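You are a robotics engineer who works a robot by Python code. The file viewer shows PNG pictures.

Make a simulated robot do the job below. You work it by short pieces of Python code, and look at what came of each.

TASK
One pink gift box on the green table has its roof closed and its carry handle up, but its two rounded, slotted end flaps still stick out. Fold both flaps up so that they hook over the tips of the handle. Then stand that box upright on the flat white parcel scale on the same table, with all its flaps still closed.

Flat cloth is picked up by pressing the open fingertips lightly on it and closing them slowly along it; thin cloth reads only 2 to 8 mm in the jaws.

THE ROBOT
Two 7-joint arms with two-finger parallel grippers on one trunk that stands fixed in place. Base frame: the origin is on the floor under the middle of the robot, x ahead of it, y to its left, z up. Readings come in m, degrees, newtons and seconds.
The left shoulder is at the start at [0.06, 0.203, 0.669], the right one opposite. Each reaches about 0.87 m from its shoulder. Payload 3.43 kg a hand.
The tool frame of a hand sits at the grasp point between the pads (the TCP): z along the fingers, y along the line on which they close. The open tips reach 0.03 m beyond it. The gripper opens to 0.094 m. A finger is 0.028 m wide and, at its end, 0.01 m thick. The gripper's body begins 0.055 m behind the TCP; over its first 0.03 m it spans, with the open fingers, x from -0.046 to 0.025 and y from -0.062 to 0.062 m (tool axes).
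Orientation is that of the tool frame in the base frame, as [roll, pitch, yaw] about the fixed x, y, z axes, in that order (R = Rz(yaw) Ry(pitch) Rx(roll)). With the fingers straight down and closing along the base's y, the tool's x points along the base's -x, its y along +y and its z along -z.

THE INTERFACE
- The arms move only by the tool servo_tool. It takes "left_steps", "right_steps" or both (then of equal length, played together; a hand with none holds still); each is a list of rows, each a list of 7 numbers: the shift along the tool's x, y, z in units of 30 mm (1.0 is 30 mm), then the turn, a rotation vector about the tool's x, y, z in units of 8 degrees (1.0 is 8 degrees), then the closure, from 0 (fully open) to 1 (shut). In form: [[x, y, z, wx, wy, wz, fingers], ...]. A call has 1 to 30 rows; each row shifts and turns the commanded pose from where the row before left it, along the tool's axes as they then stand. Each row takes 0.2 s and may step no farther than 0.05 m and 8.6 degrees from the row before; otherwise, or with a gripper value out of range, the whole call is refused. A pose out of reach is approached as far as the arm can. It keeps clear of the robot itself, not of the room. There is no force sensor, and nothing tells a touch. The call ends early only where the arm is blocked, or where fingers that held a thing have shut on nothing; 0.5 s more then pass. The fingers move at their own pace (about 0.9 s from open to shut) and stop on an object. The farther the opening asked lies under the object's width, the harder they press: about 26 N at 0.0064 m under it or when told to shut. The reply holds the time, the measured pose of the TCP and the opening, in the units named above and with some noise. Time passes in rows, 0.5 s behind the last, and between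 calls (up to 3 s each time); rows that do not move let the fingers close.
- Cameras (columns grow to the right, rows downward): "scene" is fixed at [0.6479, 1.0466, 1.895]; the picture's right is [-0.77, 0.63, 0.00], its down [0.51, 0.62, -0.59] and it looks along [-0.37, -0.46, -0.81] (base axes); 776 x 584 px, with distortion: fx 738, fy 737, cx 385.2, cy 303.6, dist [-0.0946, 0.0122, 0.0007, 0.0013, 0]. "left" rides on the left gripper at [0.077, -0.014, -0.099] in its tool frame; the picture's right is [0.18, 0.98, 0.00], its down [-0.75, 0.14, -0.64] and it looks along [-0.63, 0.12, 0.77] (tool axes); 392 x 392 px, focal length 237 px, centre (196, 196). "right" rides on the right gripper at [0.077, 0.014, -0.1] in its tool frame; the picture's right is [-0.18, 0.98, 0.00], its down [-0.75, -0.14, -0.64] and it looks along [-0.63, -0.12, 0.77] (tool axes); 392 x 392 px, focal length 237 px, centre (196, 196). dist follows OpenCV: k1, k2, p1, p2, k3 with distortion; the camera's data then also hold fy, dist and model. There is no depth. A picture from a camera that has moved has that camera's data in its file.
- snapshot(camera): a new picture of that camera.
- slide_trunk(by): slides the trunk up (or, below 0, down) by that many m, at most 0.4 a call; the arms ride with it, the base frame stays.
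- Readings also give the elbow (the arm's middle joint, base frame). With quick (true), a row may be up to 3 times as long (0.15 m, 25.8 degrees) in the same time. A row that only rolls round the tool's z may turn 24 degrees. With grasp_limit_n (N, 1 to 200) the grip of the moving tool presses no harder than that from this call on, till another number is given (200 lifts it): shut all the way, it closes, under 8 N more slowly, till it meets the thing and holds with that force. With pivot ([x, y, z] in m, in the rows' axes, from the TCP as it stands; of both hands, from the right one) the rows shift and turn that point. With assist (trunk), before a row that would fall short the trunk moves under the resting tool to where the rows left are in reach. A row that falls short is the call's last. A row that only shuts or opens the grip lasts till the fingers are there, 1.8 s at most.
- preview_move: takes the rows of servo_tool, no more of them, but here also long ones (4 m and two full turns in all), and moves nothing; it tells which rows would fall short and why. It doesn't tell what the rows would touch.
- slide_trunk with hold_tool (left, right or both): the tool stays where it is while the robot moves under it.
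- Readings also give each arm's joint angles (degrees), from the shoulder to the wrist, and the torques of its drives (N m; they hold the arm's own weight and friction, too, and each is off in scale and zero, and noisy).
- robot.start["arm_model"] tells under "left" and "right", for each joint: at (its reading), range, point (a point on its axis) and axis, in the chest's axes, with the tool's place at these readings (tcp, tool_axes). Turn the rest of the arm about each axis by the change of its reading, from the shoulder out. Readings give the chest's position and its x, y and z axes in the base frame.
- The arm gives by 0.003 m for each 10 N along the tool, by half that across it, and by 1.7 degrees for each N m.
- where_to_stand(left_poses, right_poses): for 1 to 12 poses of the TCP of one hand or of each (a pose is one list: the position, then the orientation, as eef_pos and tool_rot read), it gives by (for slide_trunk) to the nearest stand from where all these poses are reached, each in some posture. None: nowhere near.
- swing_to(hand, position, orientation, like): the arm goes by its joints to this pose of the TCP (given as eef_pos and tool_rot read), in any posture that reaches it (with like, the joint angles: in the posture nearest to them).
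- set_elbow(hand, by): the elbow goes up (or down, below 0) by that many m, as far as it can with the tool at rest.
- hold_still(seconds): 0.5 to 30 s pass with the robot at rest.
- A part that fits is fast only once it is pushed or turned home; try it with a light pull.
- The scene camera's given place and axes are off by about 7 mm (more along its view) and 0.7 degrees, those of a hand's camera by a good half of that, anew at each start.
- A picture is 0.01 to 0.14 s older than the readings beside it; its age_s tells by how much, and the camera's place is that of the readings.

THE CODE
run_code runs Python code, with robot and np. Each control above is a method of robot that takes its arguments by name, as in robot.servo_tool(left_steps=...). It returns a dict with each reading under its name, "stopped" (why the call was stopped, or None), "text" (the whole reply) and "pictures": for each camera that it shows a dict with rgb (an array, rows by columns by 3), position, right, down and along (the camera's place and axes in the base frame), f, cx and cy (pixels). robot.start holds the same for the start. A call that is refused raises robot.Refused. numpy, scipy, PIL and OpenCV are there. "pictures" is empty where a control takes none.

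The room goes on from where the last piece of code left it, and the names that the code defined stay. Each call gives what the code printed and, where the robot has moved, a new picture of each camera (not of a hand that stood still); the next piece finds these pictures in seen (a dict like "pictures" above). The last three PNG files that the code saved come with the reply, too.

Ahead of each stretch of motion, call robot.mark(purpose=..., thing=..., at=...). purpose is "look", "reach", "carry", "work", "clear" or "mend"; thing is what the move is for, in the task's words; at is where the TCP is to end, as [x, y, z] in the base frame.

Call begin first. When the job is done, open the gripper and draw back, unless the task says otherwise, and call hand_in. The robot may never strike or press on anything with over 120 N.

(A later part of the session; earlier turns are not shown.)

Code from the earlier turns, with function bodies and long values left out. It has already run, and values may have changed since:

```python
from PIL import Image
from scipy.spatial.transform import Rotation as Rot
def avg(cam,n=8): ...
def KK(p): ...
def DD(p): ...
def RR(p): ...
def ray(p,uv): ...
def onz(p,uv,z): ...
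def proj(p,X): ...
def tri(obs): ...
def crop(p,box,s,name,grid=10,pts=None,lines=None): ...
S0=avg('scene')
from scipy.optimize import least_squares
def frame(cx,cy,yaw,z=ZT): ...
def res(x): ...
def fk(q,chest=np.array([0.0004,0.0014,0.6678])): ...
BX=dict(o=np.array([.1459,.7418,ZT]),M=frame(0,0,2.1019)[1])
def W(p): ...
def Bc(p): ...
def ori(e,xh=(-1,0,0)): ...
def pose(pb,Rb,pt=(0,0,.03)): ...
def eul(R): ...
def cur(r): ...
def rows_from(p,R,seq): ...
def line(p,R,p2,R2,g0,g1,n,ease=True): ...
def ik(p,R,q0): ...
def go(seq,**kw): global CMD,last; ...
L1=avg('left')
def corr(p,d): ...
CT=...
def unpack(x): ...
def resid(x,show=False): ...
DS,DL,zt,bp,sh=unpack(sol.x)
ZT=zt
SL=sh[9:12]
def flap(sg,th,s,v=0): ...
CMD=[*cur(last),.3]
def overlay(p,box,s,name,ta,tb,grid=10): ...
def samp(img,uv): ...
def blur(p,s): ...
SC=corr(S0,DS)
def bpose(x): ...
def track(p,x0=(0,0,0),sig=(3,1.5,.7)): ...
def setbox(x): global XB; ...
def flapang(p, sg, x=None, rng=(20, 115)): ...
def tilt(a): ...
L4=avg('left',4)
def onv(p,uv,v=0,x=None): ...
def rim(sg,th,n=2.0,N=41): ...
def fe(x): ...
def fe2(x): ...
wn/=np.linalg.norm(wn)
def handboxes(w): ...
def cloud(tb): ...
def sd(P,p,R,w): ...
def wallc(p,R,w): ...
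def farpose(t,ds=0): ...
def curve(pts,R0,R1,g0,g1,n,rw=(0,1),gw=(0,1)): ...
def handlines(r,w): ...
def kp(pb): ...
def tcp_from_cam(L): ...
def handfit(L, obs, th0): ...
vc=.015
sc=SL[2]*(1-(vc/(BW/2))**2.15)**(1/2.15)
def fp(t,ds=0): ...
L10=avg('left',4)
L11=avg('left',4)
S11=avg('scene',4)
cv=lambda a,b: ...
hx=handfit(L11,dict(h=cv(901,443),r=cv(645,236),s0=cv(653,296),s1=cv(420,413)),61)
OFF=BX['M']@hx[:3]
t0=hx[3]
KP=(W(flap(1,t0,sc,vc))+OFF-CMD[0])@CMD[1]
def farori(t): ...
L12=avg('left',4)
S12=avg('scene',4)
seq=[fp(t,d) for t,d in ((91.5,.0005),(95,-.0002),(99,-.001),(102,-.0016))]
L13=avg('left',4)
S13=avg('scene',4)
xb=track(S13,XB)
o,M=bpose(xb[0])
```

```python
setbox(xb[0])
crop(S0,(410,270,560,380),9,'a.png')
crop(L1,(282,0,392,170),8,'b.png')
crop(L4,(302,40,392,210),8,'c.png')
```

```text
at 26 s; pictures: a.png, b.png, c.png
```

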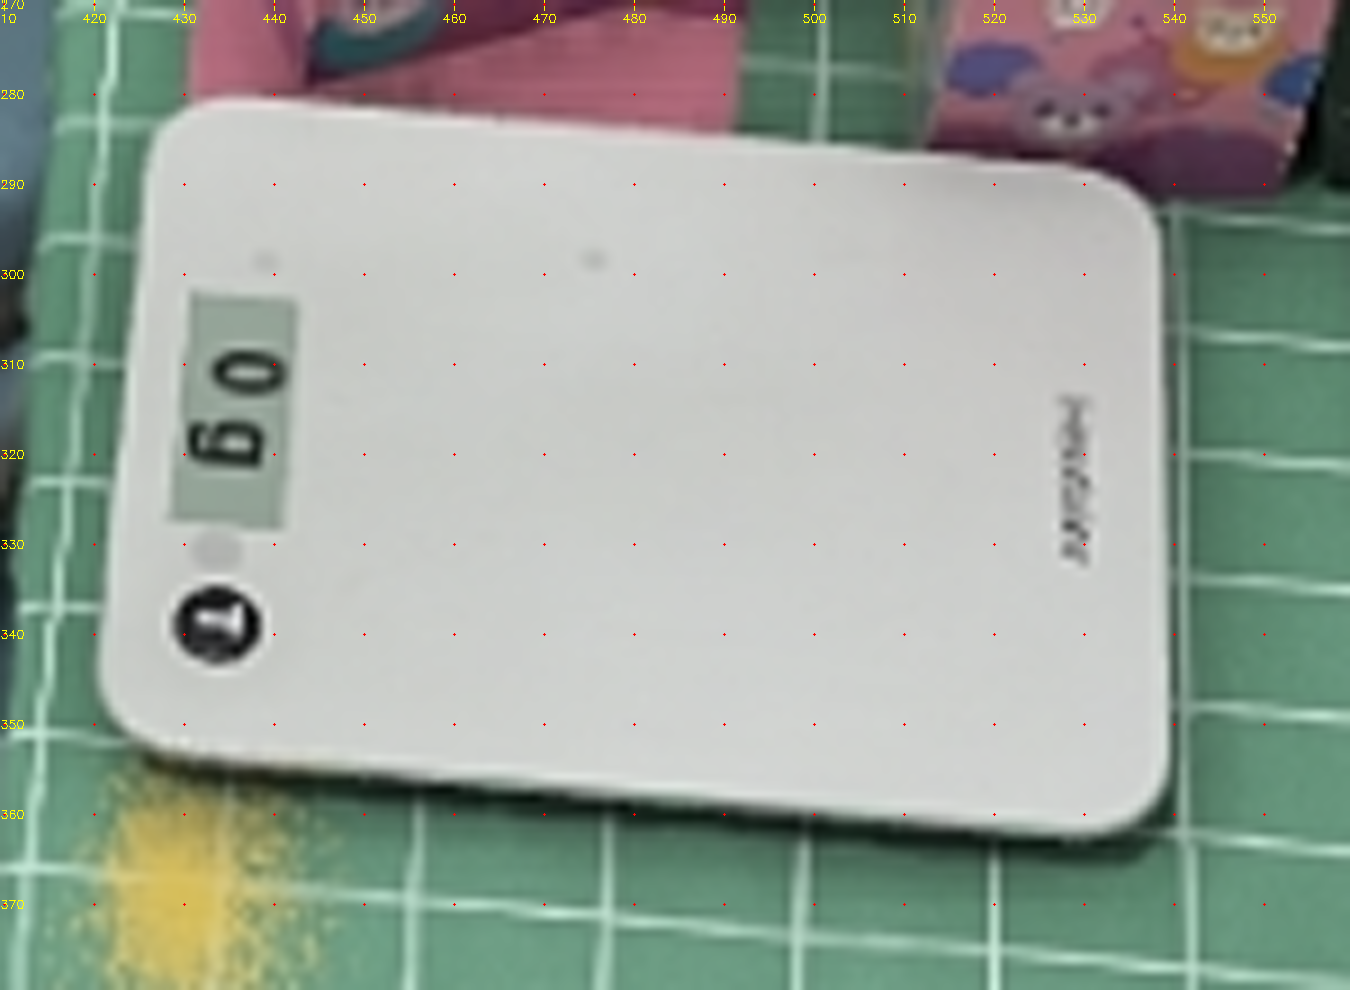

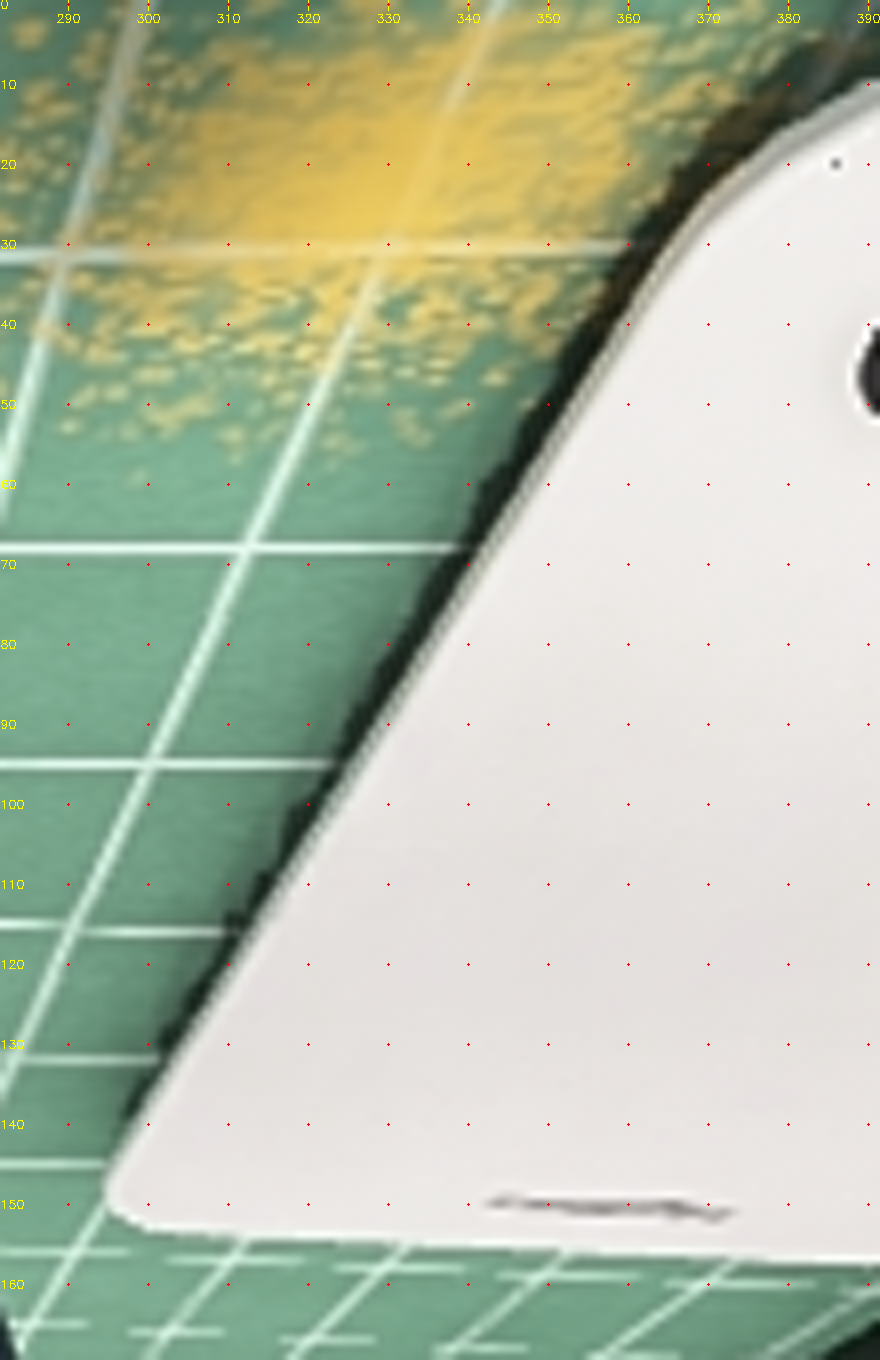

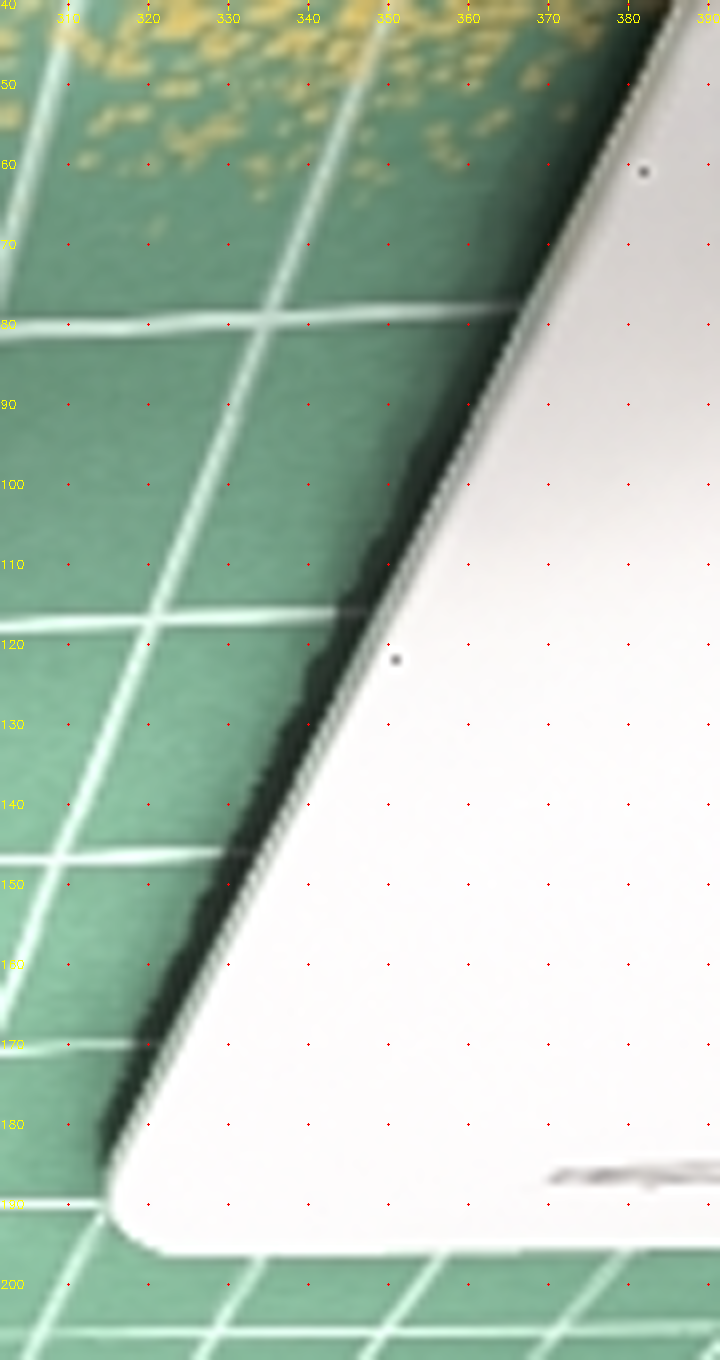

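```python
A1,A4=corr(L1,DL),corr(L4,DL)
for obs in ([(SC,(528.8,332.2)),(A1,(342.3,149.6))],[(SC,(528.8,313.5)),(A1,(373,151.2))],[(SC,(528.8,332.2)),(A4,(370,186.7))],[(SC,(433.5,343.2)),(A1,(389.5,43))],[(SC,(476.9,371.2)),(A4,(320.7,116.8))],[(SC,(498,373)),(A4,(309,147))],[(SC,(498,373)),(A1,(290.5,115.7))]):
    print(tri(obs))
for z in (.73,.735,.74):
    print(z,(onz(SC,(539.4,335),z)@wn,onz(A1,(335,155),z)@wn,onz(A4,(360,195.9),z)@wn))
cs=np.array([onz(SC,uv,.735) for uv in [(426.5,279.5),(538.5,288.7),(539.8,363),(419.6,352.7)]]);print(cs,cs.mean(0),np.linalg.norm(cs[1]-cs[0]),np.linalg.norm(cs[2]-cs[1]),np.degrees(np.arctan2(*(cs[1]-cs[0])[1::-1])))
RCb=tilt(18);Rg=BX['M']@RCb
tip0=Bc(CMD[0]+CMD[1]@[0,0,.03]);print(tip0)
seqG=curve([tip0,tip0+(.002,.002,.012),(.052,.009,.163),(.018,.002,.163),(0,-.001,.149)],CMD[1],Rg,1,.66,12,rw=(.1,1),gw=(.4,.95))
bd,fr=cloud(99)
cl=np.array([(sd(W(bd),p,R,.094*(1-g))[0],sd(W(fr)+OFF,p,R,.094*(1-g))[0]) for p,R,g in seqG]);print(cl.T)
rw=np.array(rows_from(CMD[0],CMD[1],seqG));print(np.linalg.norm(rw[:,3:6],axis=1).max()*8)
pv=robot.preview_move(left_steps=rw.tolist())['text'];print(pv)
if cl[2:].min()>.004 and 'every row' in pv and np.linalg.norm(rw[:,3:6],axis=1).max()*8<8.5:
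    robot.mark(purpose='reach',thing='carry handle of the pink gift box',at=seqG[-1][0].tolist())
    go(seqG)
    L14=avg('left',4);S14=avg('scene',4)
    xb=track(S14,XB);print(xb)
    crop(S14,(425,340,565,490),8,'a.png',grid=0)
    overlay(corr(L14,DL),(90,0,320,250),5,'b.png',98,99)
```

```text
(array([-0.0416,  0.6119,  0.7363]), [array([-0. , -0.3]), array([-0.3, -0.2])])
(array([-0.0715,  0.5823,  0.737 ]), [array([0. , 0.1]), array([0.1, 0. ])])
(array([-0.0426,  0.6108,  0.7354]), [array([-0.1, -0.7]), array([-1.2, -0.2])])
(array([0.1156, 0.5185, 0.7383]), [array([-0. ,  0.1]), array([0.2, 0.1])])
(array([0.0838, 0.6055, 0.7164]), [array([-0. ,  0.1]), array([0.1, 0. ])])
(array([0.0574, 0.6338, 0.7189]), [array([-0. ,  0.1]), array([0.1, 0. ])])
(array([0.0583, 0.6344, 0.7199]), [array([-0.1,  0.2]), array([0.3, 0.2])])
0.73 (np.float64(0.48538468603550816), np.float64(0.49529256608201194), np.float64(0.49014773145458057))
0.735 (np.float64(0.48452960377067184), np.float64(0.48551019559453595), np.float64(0.4839964982919156))
0.74 (np.float64(0.4836745215058354), np.float64(0.47572782510706), np.float64(0.4778452651292507))
[[ 0.0258  0.3948  0.735 ]
 [-0.1306  0.5512  0.735 ]
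 [-0.009   0.6727  0.735 ]
 [ 0.1476  0.5164  0.735 ]] [0.0085 0.5338 0.735 ] 0.2212404758547208 0.17193884030595843 135.00441780164743
[0.0707 0.0072 0.1342]
[[0.0104 0.0151 0.0215 0.0244 0.0252 0.0256 0.0252 0.0235 0.021  0.0193
  0.0185 0.0175]
 [0.0041 0.0083 0.0099 0.0126 0.0208 0.0274 0.0324 0.0357 0.0386 0.0411
  0.0437 0.0447]]
7.537442338294463
every row is in reach
stopped None err [-2.5975  0.2582  0.5451] [ 0.2016 -0.1     0.0051] tip(box) [0.0016 0.001  0.1496] w 0.0319
[83.9, 11.4, 32.7, 40.9, -35.2, 101.5, 53.9] [-1.45, -13.62, 0.97, -5.32, -0.19, -0.39, 0.01] [0.0926, 0.4076, 0.9482] [0.0008, 0.0009, 0.6658]
(array([-0.0187, -0.0055,  0.0057]), np.float64(23.783557432778284))
at 29 s; pictures: scene, left, a.png, b.png
```

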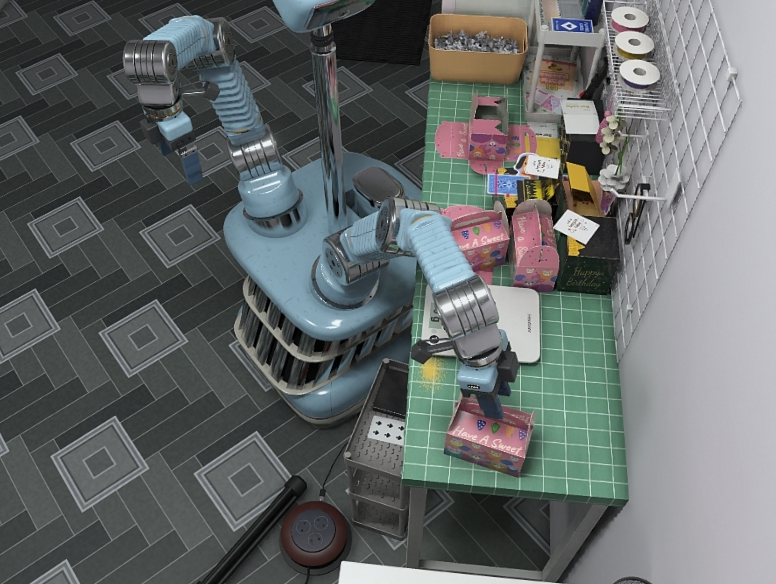

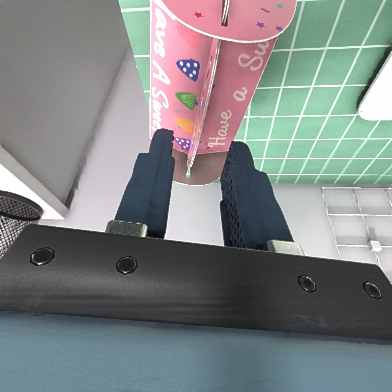

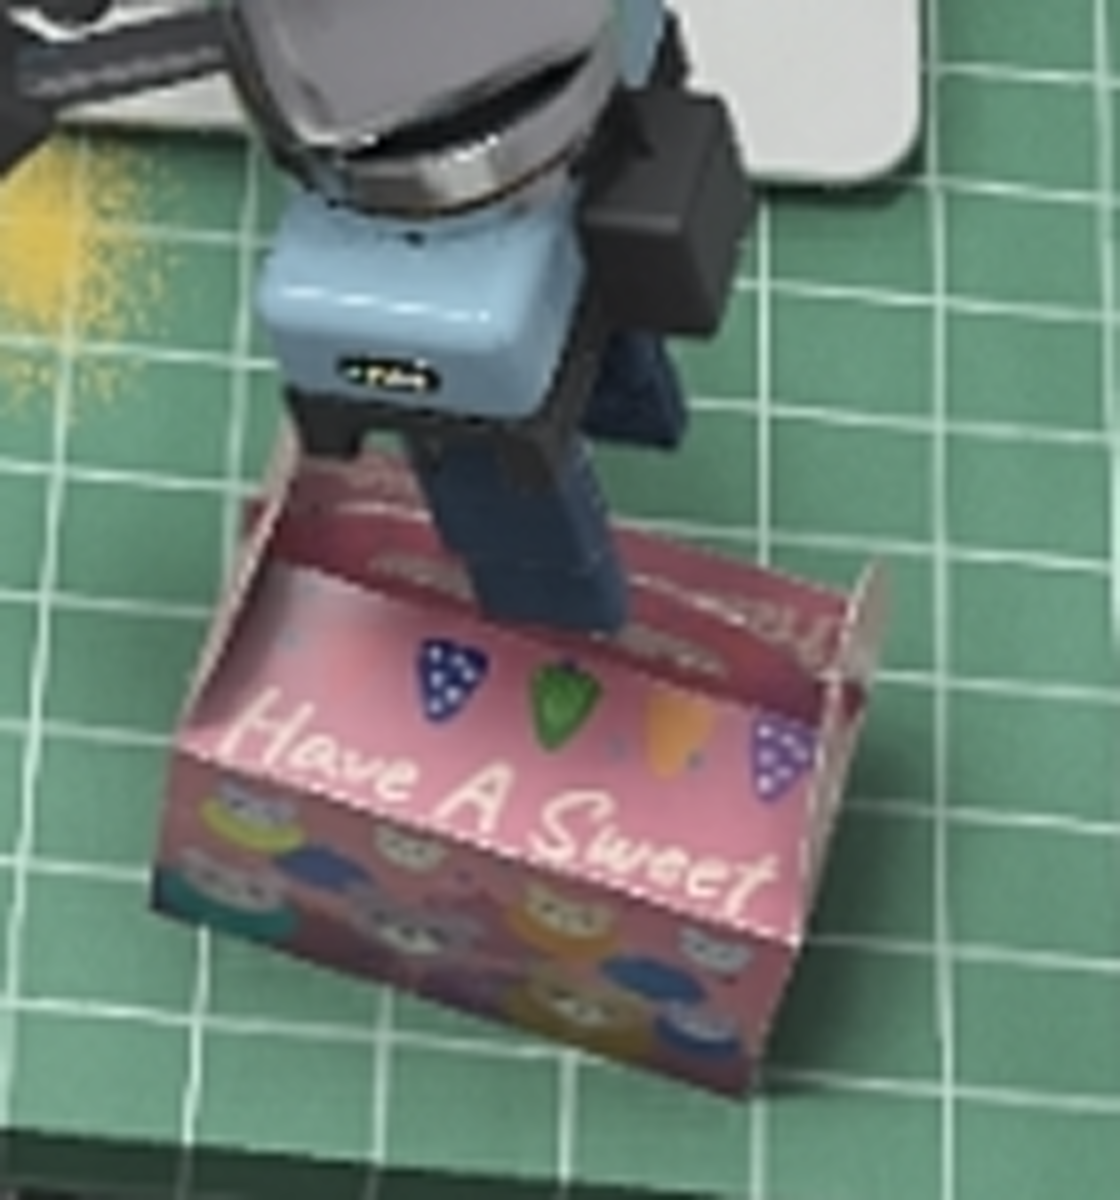

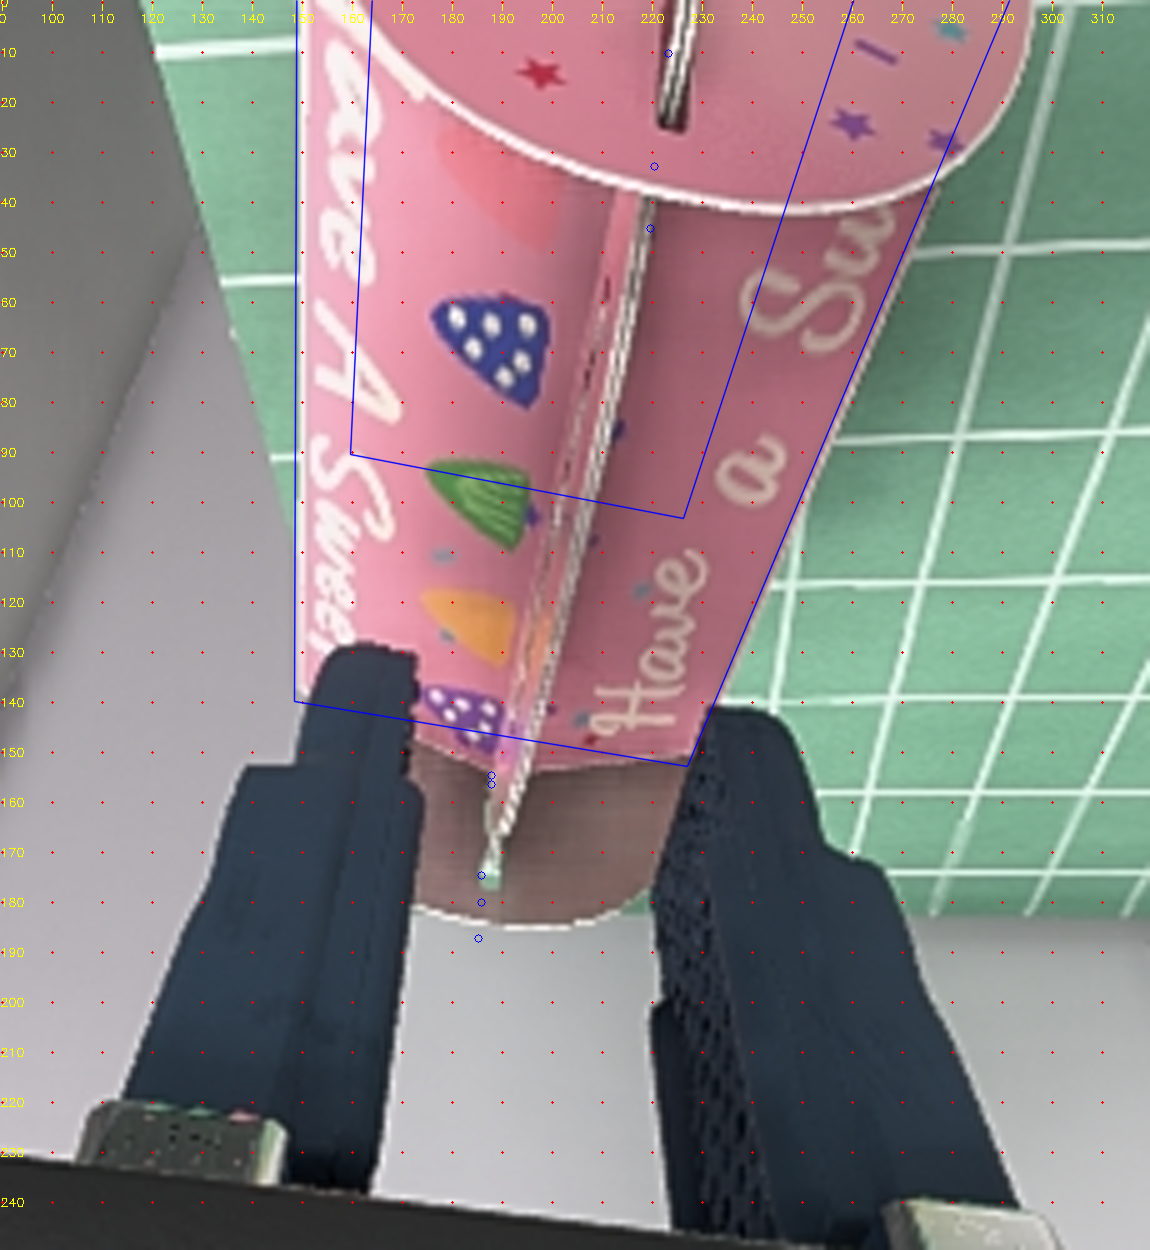

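```python
T=corr(CT,DL)
P=np.array([flap(-1,98,SL[1]),flap(1,99,SL[1]),flap(-1,98,SL[2]),flap(1,99,SL[2])]);U=np.array([(224,26),(187.6,177.3),(223,39.5),(187.3,184.7)])
f14=least_squares(lambda d:np.r_[(proj(T,(W(P@Rot.from_euler('z',d[3]).as_matrix().T+d[:3])-CMD[0])@CMD[1])-U).ravel(),d[:3]/.003,d[3]/.01],np.zeros(4),x_scale=.001);print(f14.x,f14.fun)
d=f14.x;assert np.abs(d[:3]).max()<.006
pg,Rg=pose(np.array([.003+d[0],d[1],.109]),RCb)
robot.mark(purpose='reach',thing='carry handle of the pink gift box',at=pg.tolist())
go(line(CMD[0],CMD[1],pg,Rg,.66,.8,6)+[(pg,Rg,1.),(pg,Rg,1.)],grasp_limit_n=15)
L15=avg('left',4);S15=avg('scene',4)
print(track(S15,XB))
crop(S15,(425,340,565,490),8,'a.png',grid=0)
```

```text
[-0.0013 -0.0012 -0.0025  0.0009] [-0.1485  0.5295  0.0922  0.2202  0.217  -0.5606 -0.1581  0.1545 -0.4451
 -0.3905 -0.8212  0.0917]
stopped None err [-2.9844  0.3443  0.7451] [-0.4294 -0.0997 -0.0905] tip(box) [0.0036 0.0014 0.1098] w 0.0045
[88.4, 7.3, 30.7, 54.8, -29.8, 91.4, 56.1] [-1.58, -12.64, 1.14, -5.29, -0.18, -0.2, 0.05] [0.0812, 0.3883, 0.9585] [0.0008, 0.0008, 0.6659]
(array([-0.019 , -0.0058,  0.0088]), np.float64(32.195268871125734))
at 32 s; pictures: scene, left, a.png
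```

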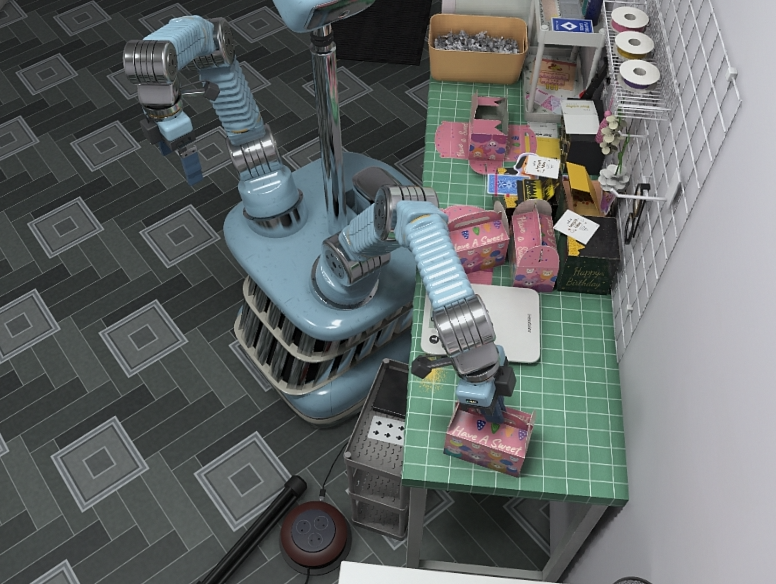

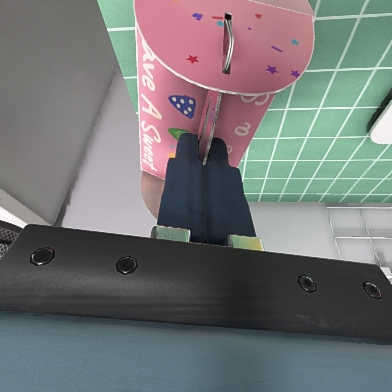

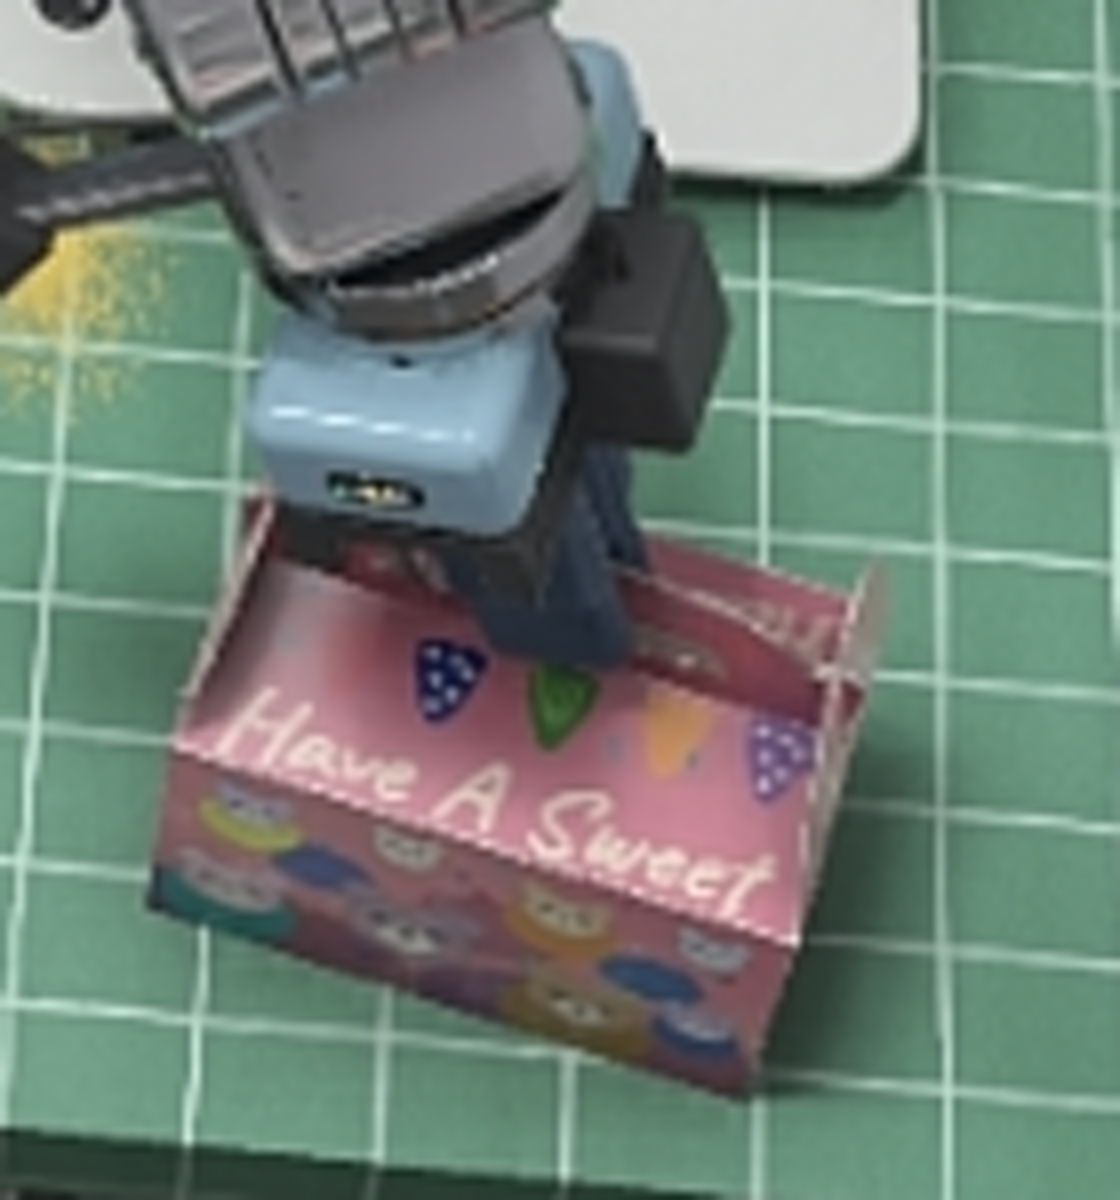

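```python
yaw=np.arctan2(BX['M'][1,0],BX['M'][0,0]);Rz=Rot.from_euler('z',np.radians(135)-yaw).as_matrix()
ctr=cs.mean(0)+.012*np.array([-.707,.707,0]);ctr[2]=ZT+.017
ob=W([d[0],d[1],0])
pP=ctr+Rz@(pg-ob);RP=Rz@Rg
tg=Bc(pg+Rg@[0,0,.03]);tP=Bc(pP+RP@[0,0,.03]);print(tg,tP,pP)
h=(tP-tg)*[1,1,0]
seqC=curve([tg,tg+(0,0,.014),tg+.07*h+(0,0,.036),tg+.3*h+(0,0,.05),tg+.7*h+(0,0,.05),tg+.95*h+(0,0,.04),tP+(0,0,.011)],Rg,RP,1,1,17,rw=(.12,.9))
print(np.array([Bc(p+R@[0,0,.03])-tg for p,R,g in seqC]).T)
pv=robot.preview_move(left_steps=rows_from(CMD[0],CMD[1],seqC))['text'];print(pv)
assert 'every row' in pv
robot.mark(purpose='carry',thing='pink gift box to the parcel scale',at=pP.tolist())
go(seqC)
L16=avg('left',4);S16=avg('scene',4)
crop(S16,(400,220,580,390),7,'a.png',grid=0)
Image.fromarray(np.hstack([L15['rgb'][:250,100:340],L16['rgb'][:250,100:340]])).resize((1440,750),Image.BICUBIC).save('b.png')
```

```text
[ 0.0017 -0.0012  0.109 ] [-0.0647  0.2439  0.126 ] [0.0044 0.5378 0.8736]
[[ 0.0001 -0.0005 -0.0038 -0.0083 -0.0131 -0.0181 -0.0231 -0.0279 -0.0328
  -0.0377 -0.0427 -0.0479 -0.0531 -0.0581 -0.0625 -0.0651 -0.0663]
 [-0.0005  0.0018  0.0142  0.0308  0.0486  0.0669  0.0851  0.1031  0.1211
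   0.1392  0.1577  0.1768  0.1961  0.2146  0.231   0.2406  0.2451]
 [ 0.0067  0.0194  0.0339  0.0431  0.0478  0.0497  0.0503  0.0503  0.0501
   0.0499  0.0498  0.0501  0.0503  0.0481  0.0413  0.0329  0.028 ]]
every row is in reach
stopped None err [-0.7055  0.6613  0.3451] [-0.3764 -0.0017  0.3804] tip(box) [-0.0638  0.2443  0.1373] w 0.0044
[103.1, -29.6, 2.9, 93.5, -5.8, 81.8, 36.0] [-0.63, -5.15, -0.61, -6.32, -0.26, -0.35, 0.04] [0.0919, 0.1854, 1.0125] [0.0008, 0.0001, 0.6681]
at 36 s; pictures: scene, left, a.png, b.png
```

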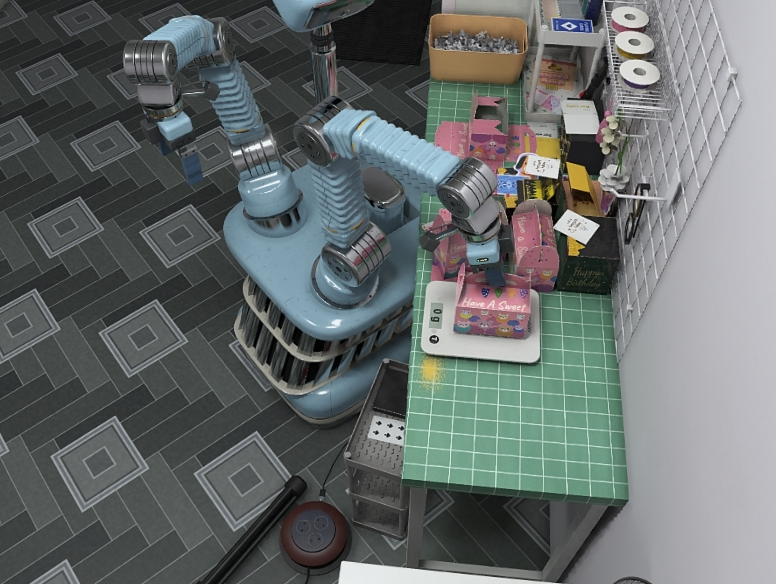

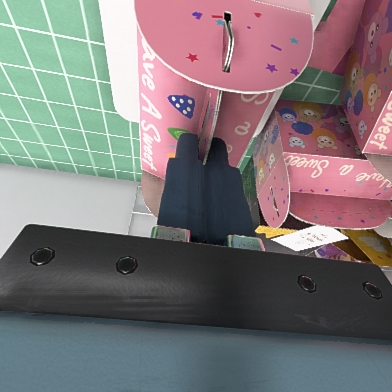

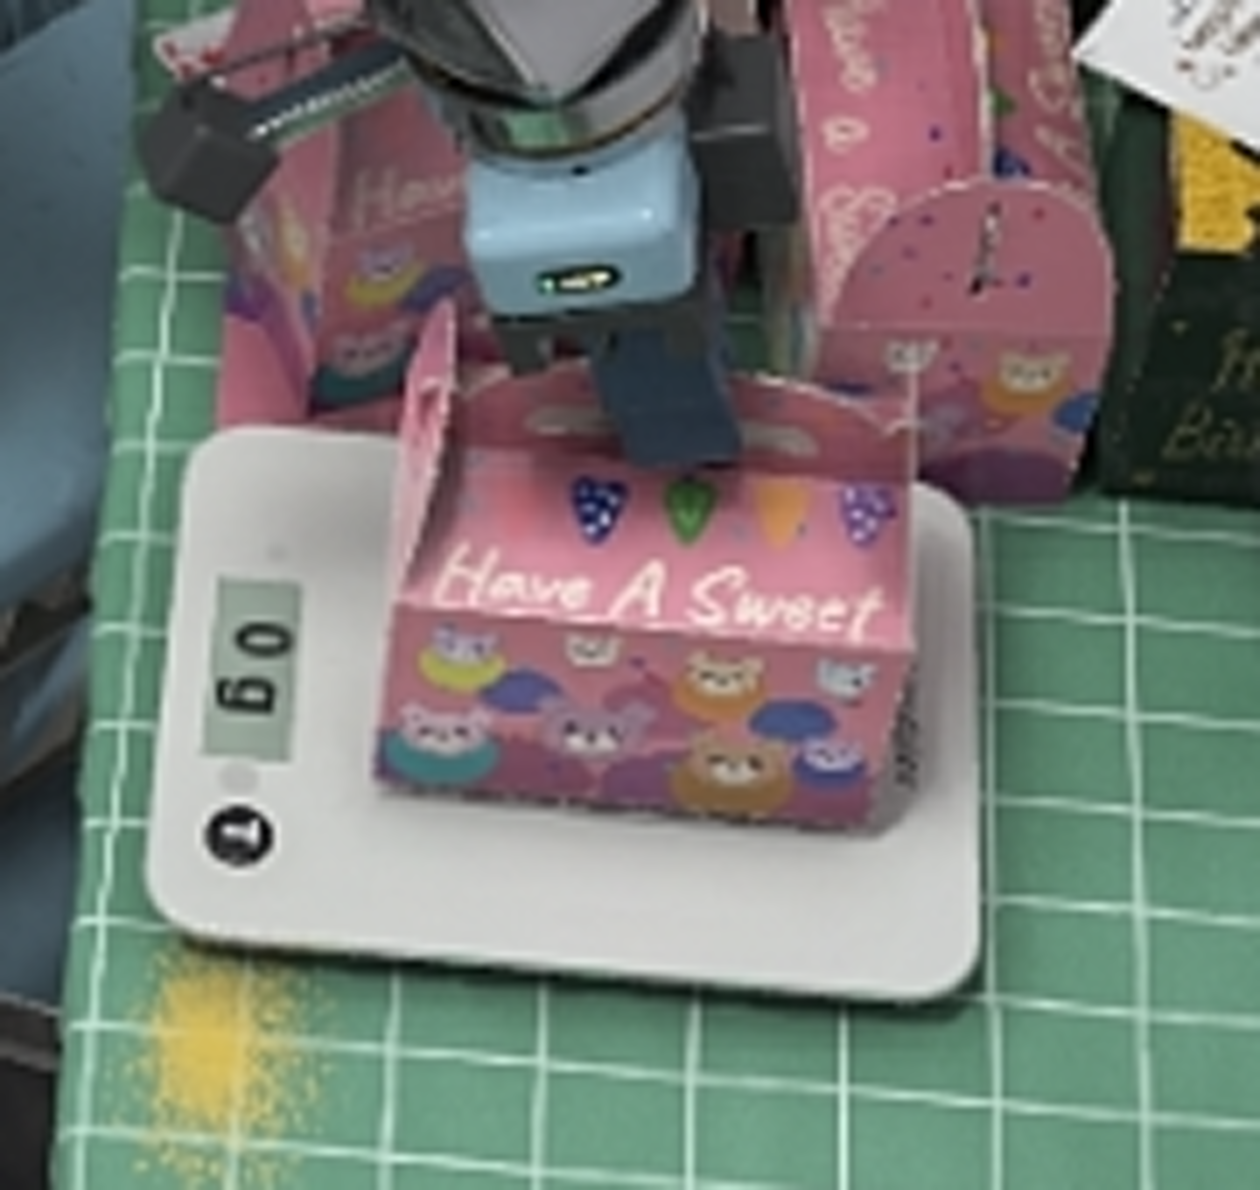

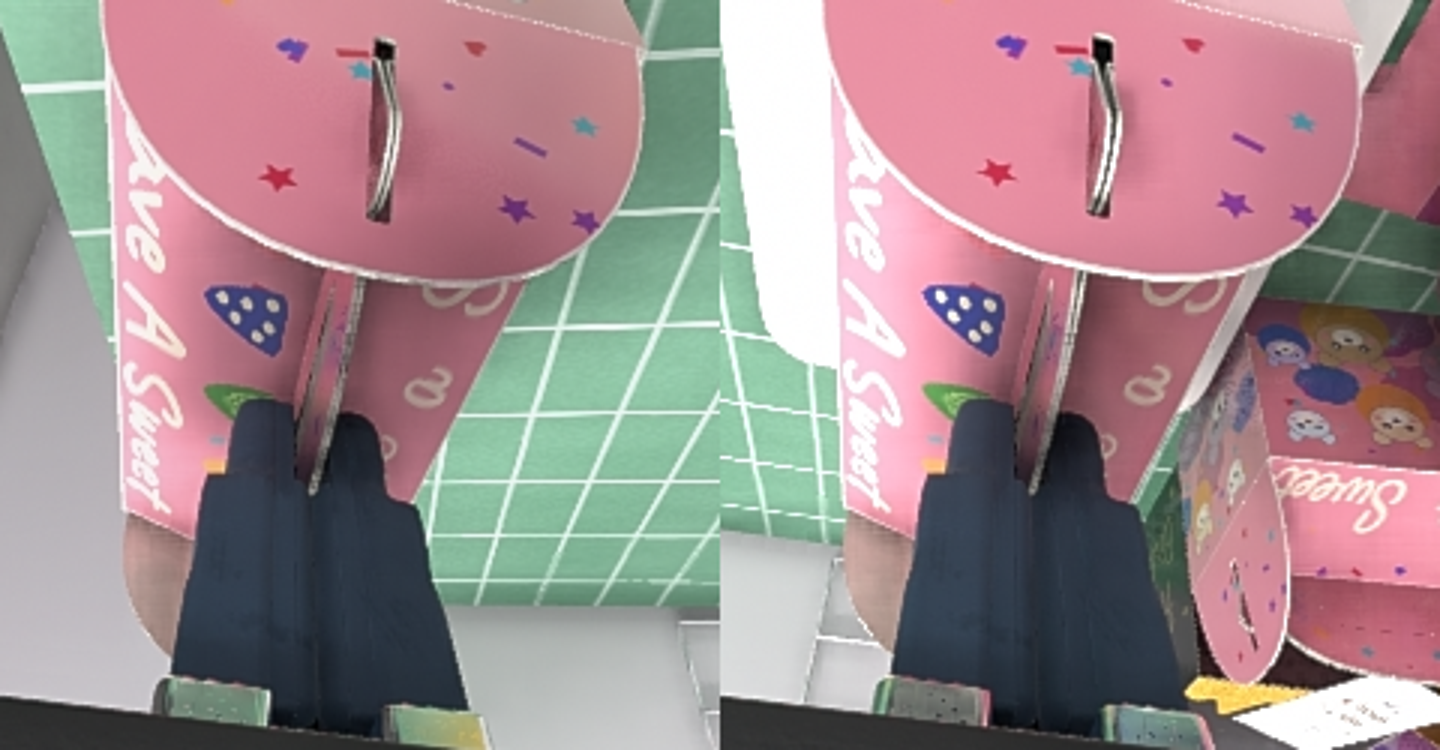

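```python
robot.mark(purpose='carry',thing='pink gift box onto the parcel scale',at=pP.tolist())
go([(pP+[0,0,z],RP,1.) for z in (.008,.0045,.002,.0005)])
L17=avg('left',4);S17=avg('scene',4)
crop(S17,(400,220,580,390),7,'a.png',grid=0)
Image.fromarray(np.hstack([L16['rgb'][:250,100:340],L17['rgb'][:250,100:340]])).resize((1440,750),Image.BICUBIC).save('b.png')
```

```text
stopped None err [-1.0055  0.9613  0.4451] [-0.3764 -0.0017  0.3804] tip(box) [-0.0634  0.2444  0.1269] w 0.0045
[102.9, -30.0, 3.0, 95.9, -5.9, 79.8, 36.4] [-0.7, -4.8, -0.6, -5.77, -0.14, -0.31, 0.05] [0.0931, 0.1835, 1.0121] [0.0008, 0.0001, 0.6681]
at 37 s; pictures: scene, left, a.png, b.png
```

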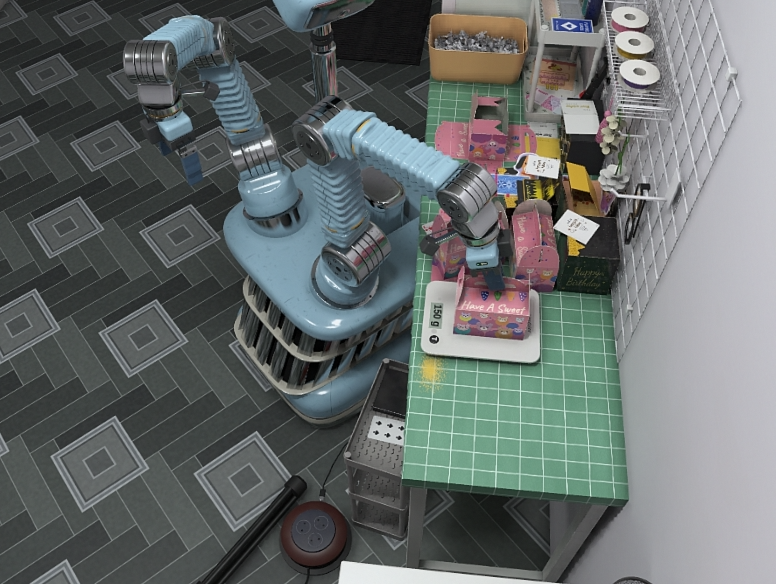

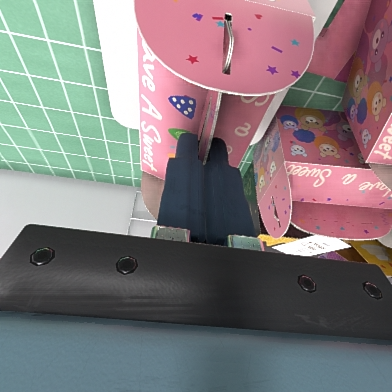

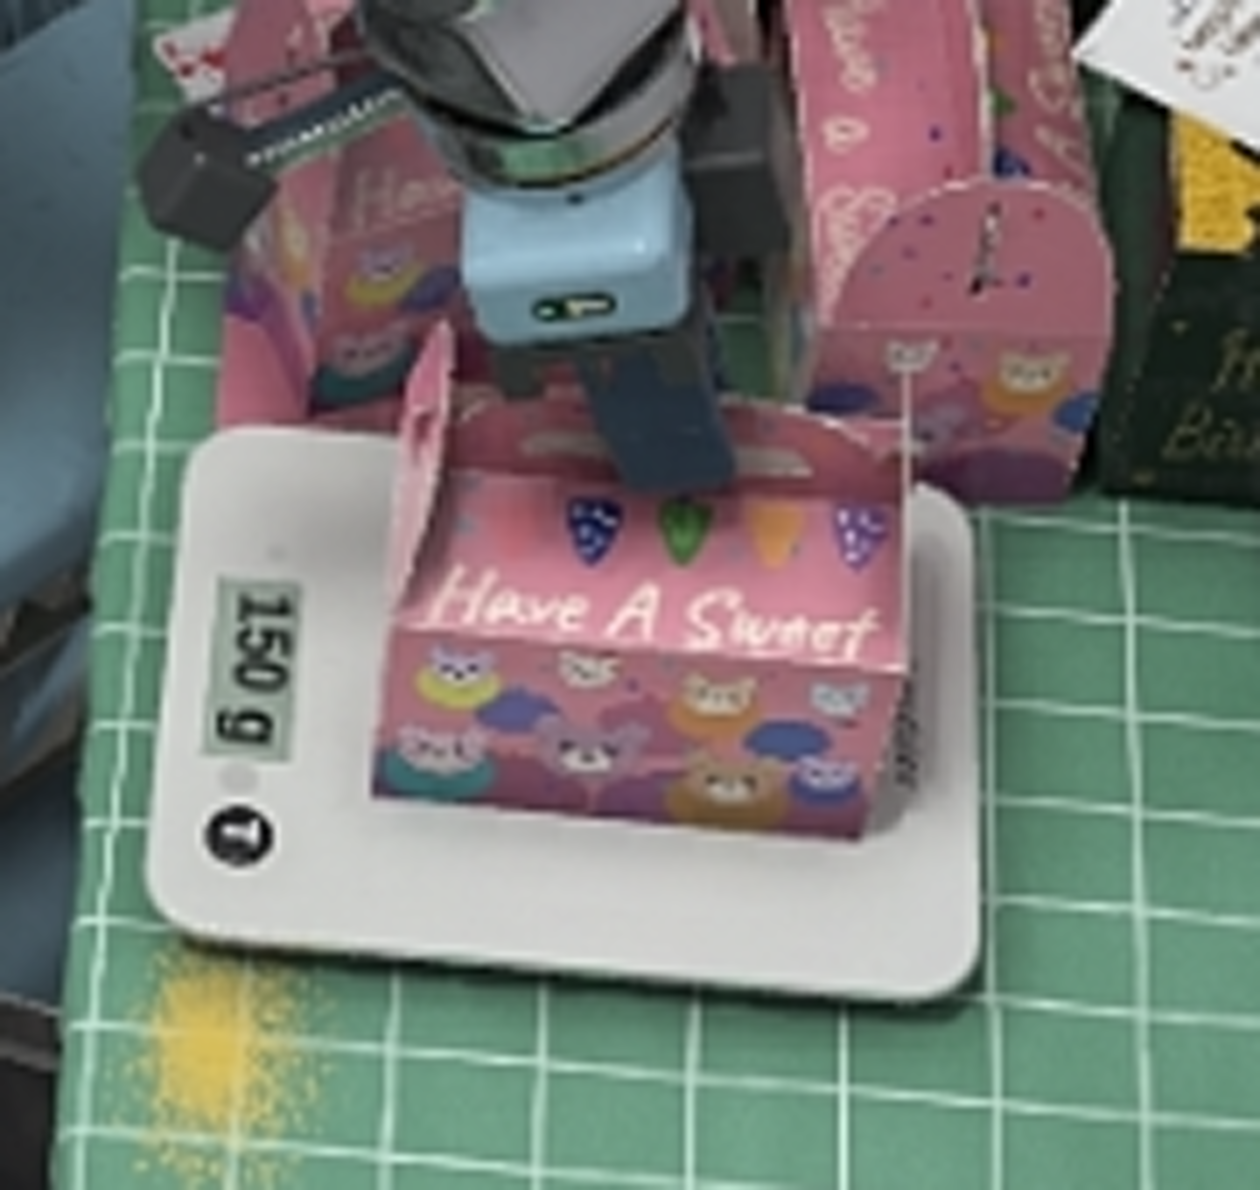

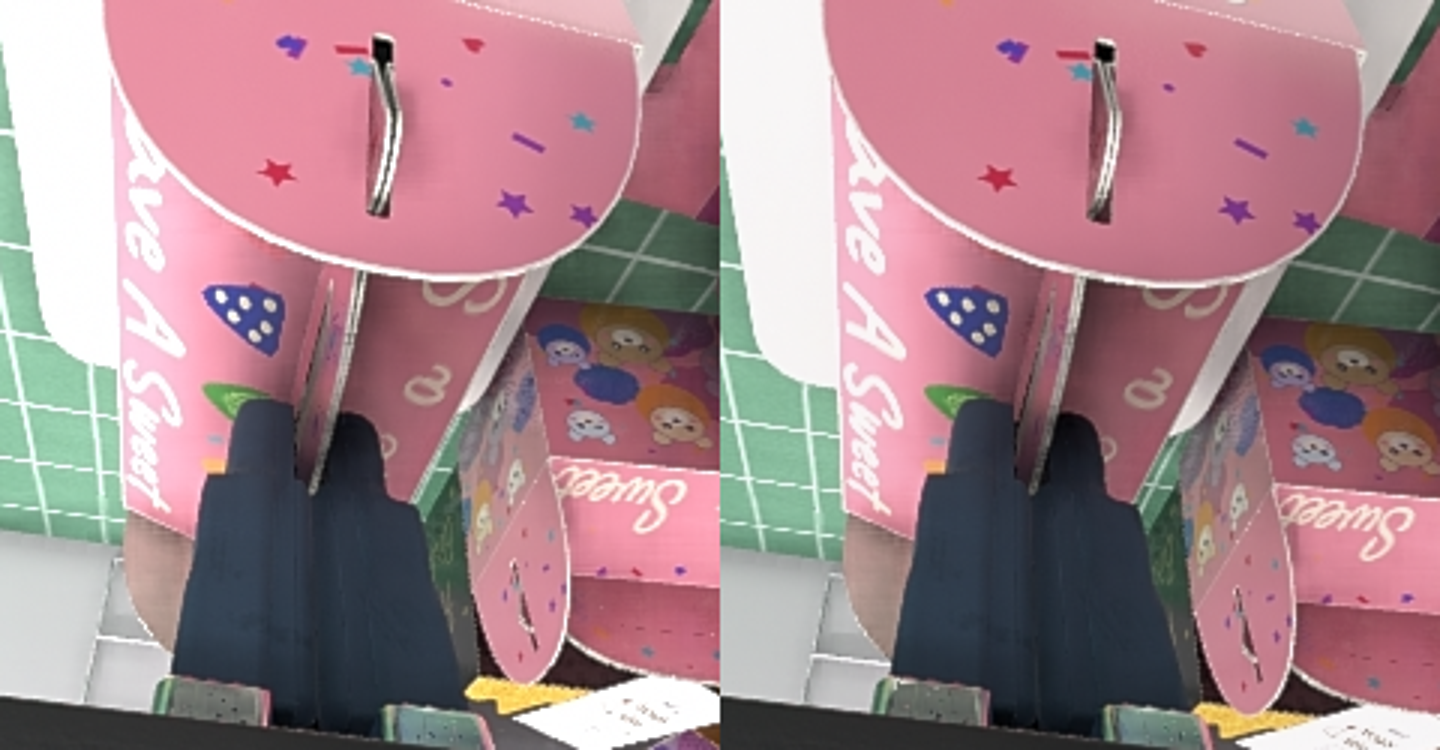

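```python
pc,Rc=CMD[0],CMD[1]
pf=pc-.12*Rc[:,2]+np.array([.02,-.02,0])
robot.mark(purpose='clear',thing='pink gift box on the parcel scale',at=pf.tolist())
go([(pc,Rc,.6)]+line(pc,Rc,pf,Rc,.6,0,8))
L18=avg('left',4);S18=avg('scene',8)
crop(S18,(410,240,560,375),9,'a.png',grid=0)
crop(L18,(120,0,330,180),6,'b.png',grid=0)
Image.fromarray(np.hstack([S0['rgb'][0:380,400:700],S18['rgb'][0:380,400:700]])).resize((1500,950),Image.BICUBIC).save('c.png')
```

```text
stopped None err [-1.0264  1.0822  0.1183] [-0.0689 -0.2001  0.0949] tip(box) [-0.1266  0.2286  0.2408] w 0.0936
[103.9, -30.5, 7.8, 73.2, -5.7, 103.0, 38.4] [-0.57, -3.45, -0.5, -5.35, -0.25, -0.3, 0.07] [0.1001, 0.1827, 1.0107] [0.0009, 0.0001, 0.6677]
at 40 s; pictures: scene, left, a.png, b.png, c.png
```

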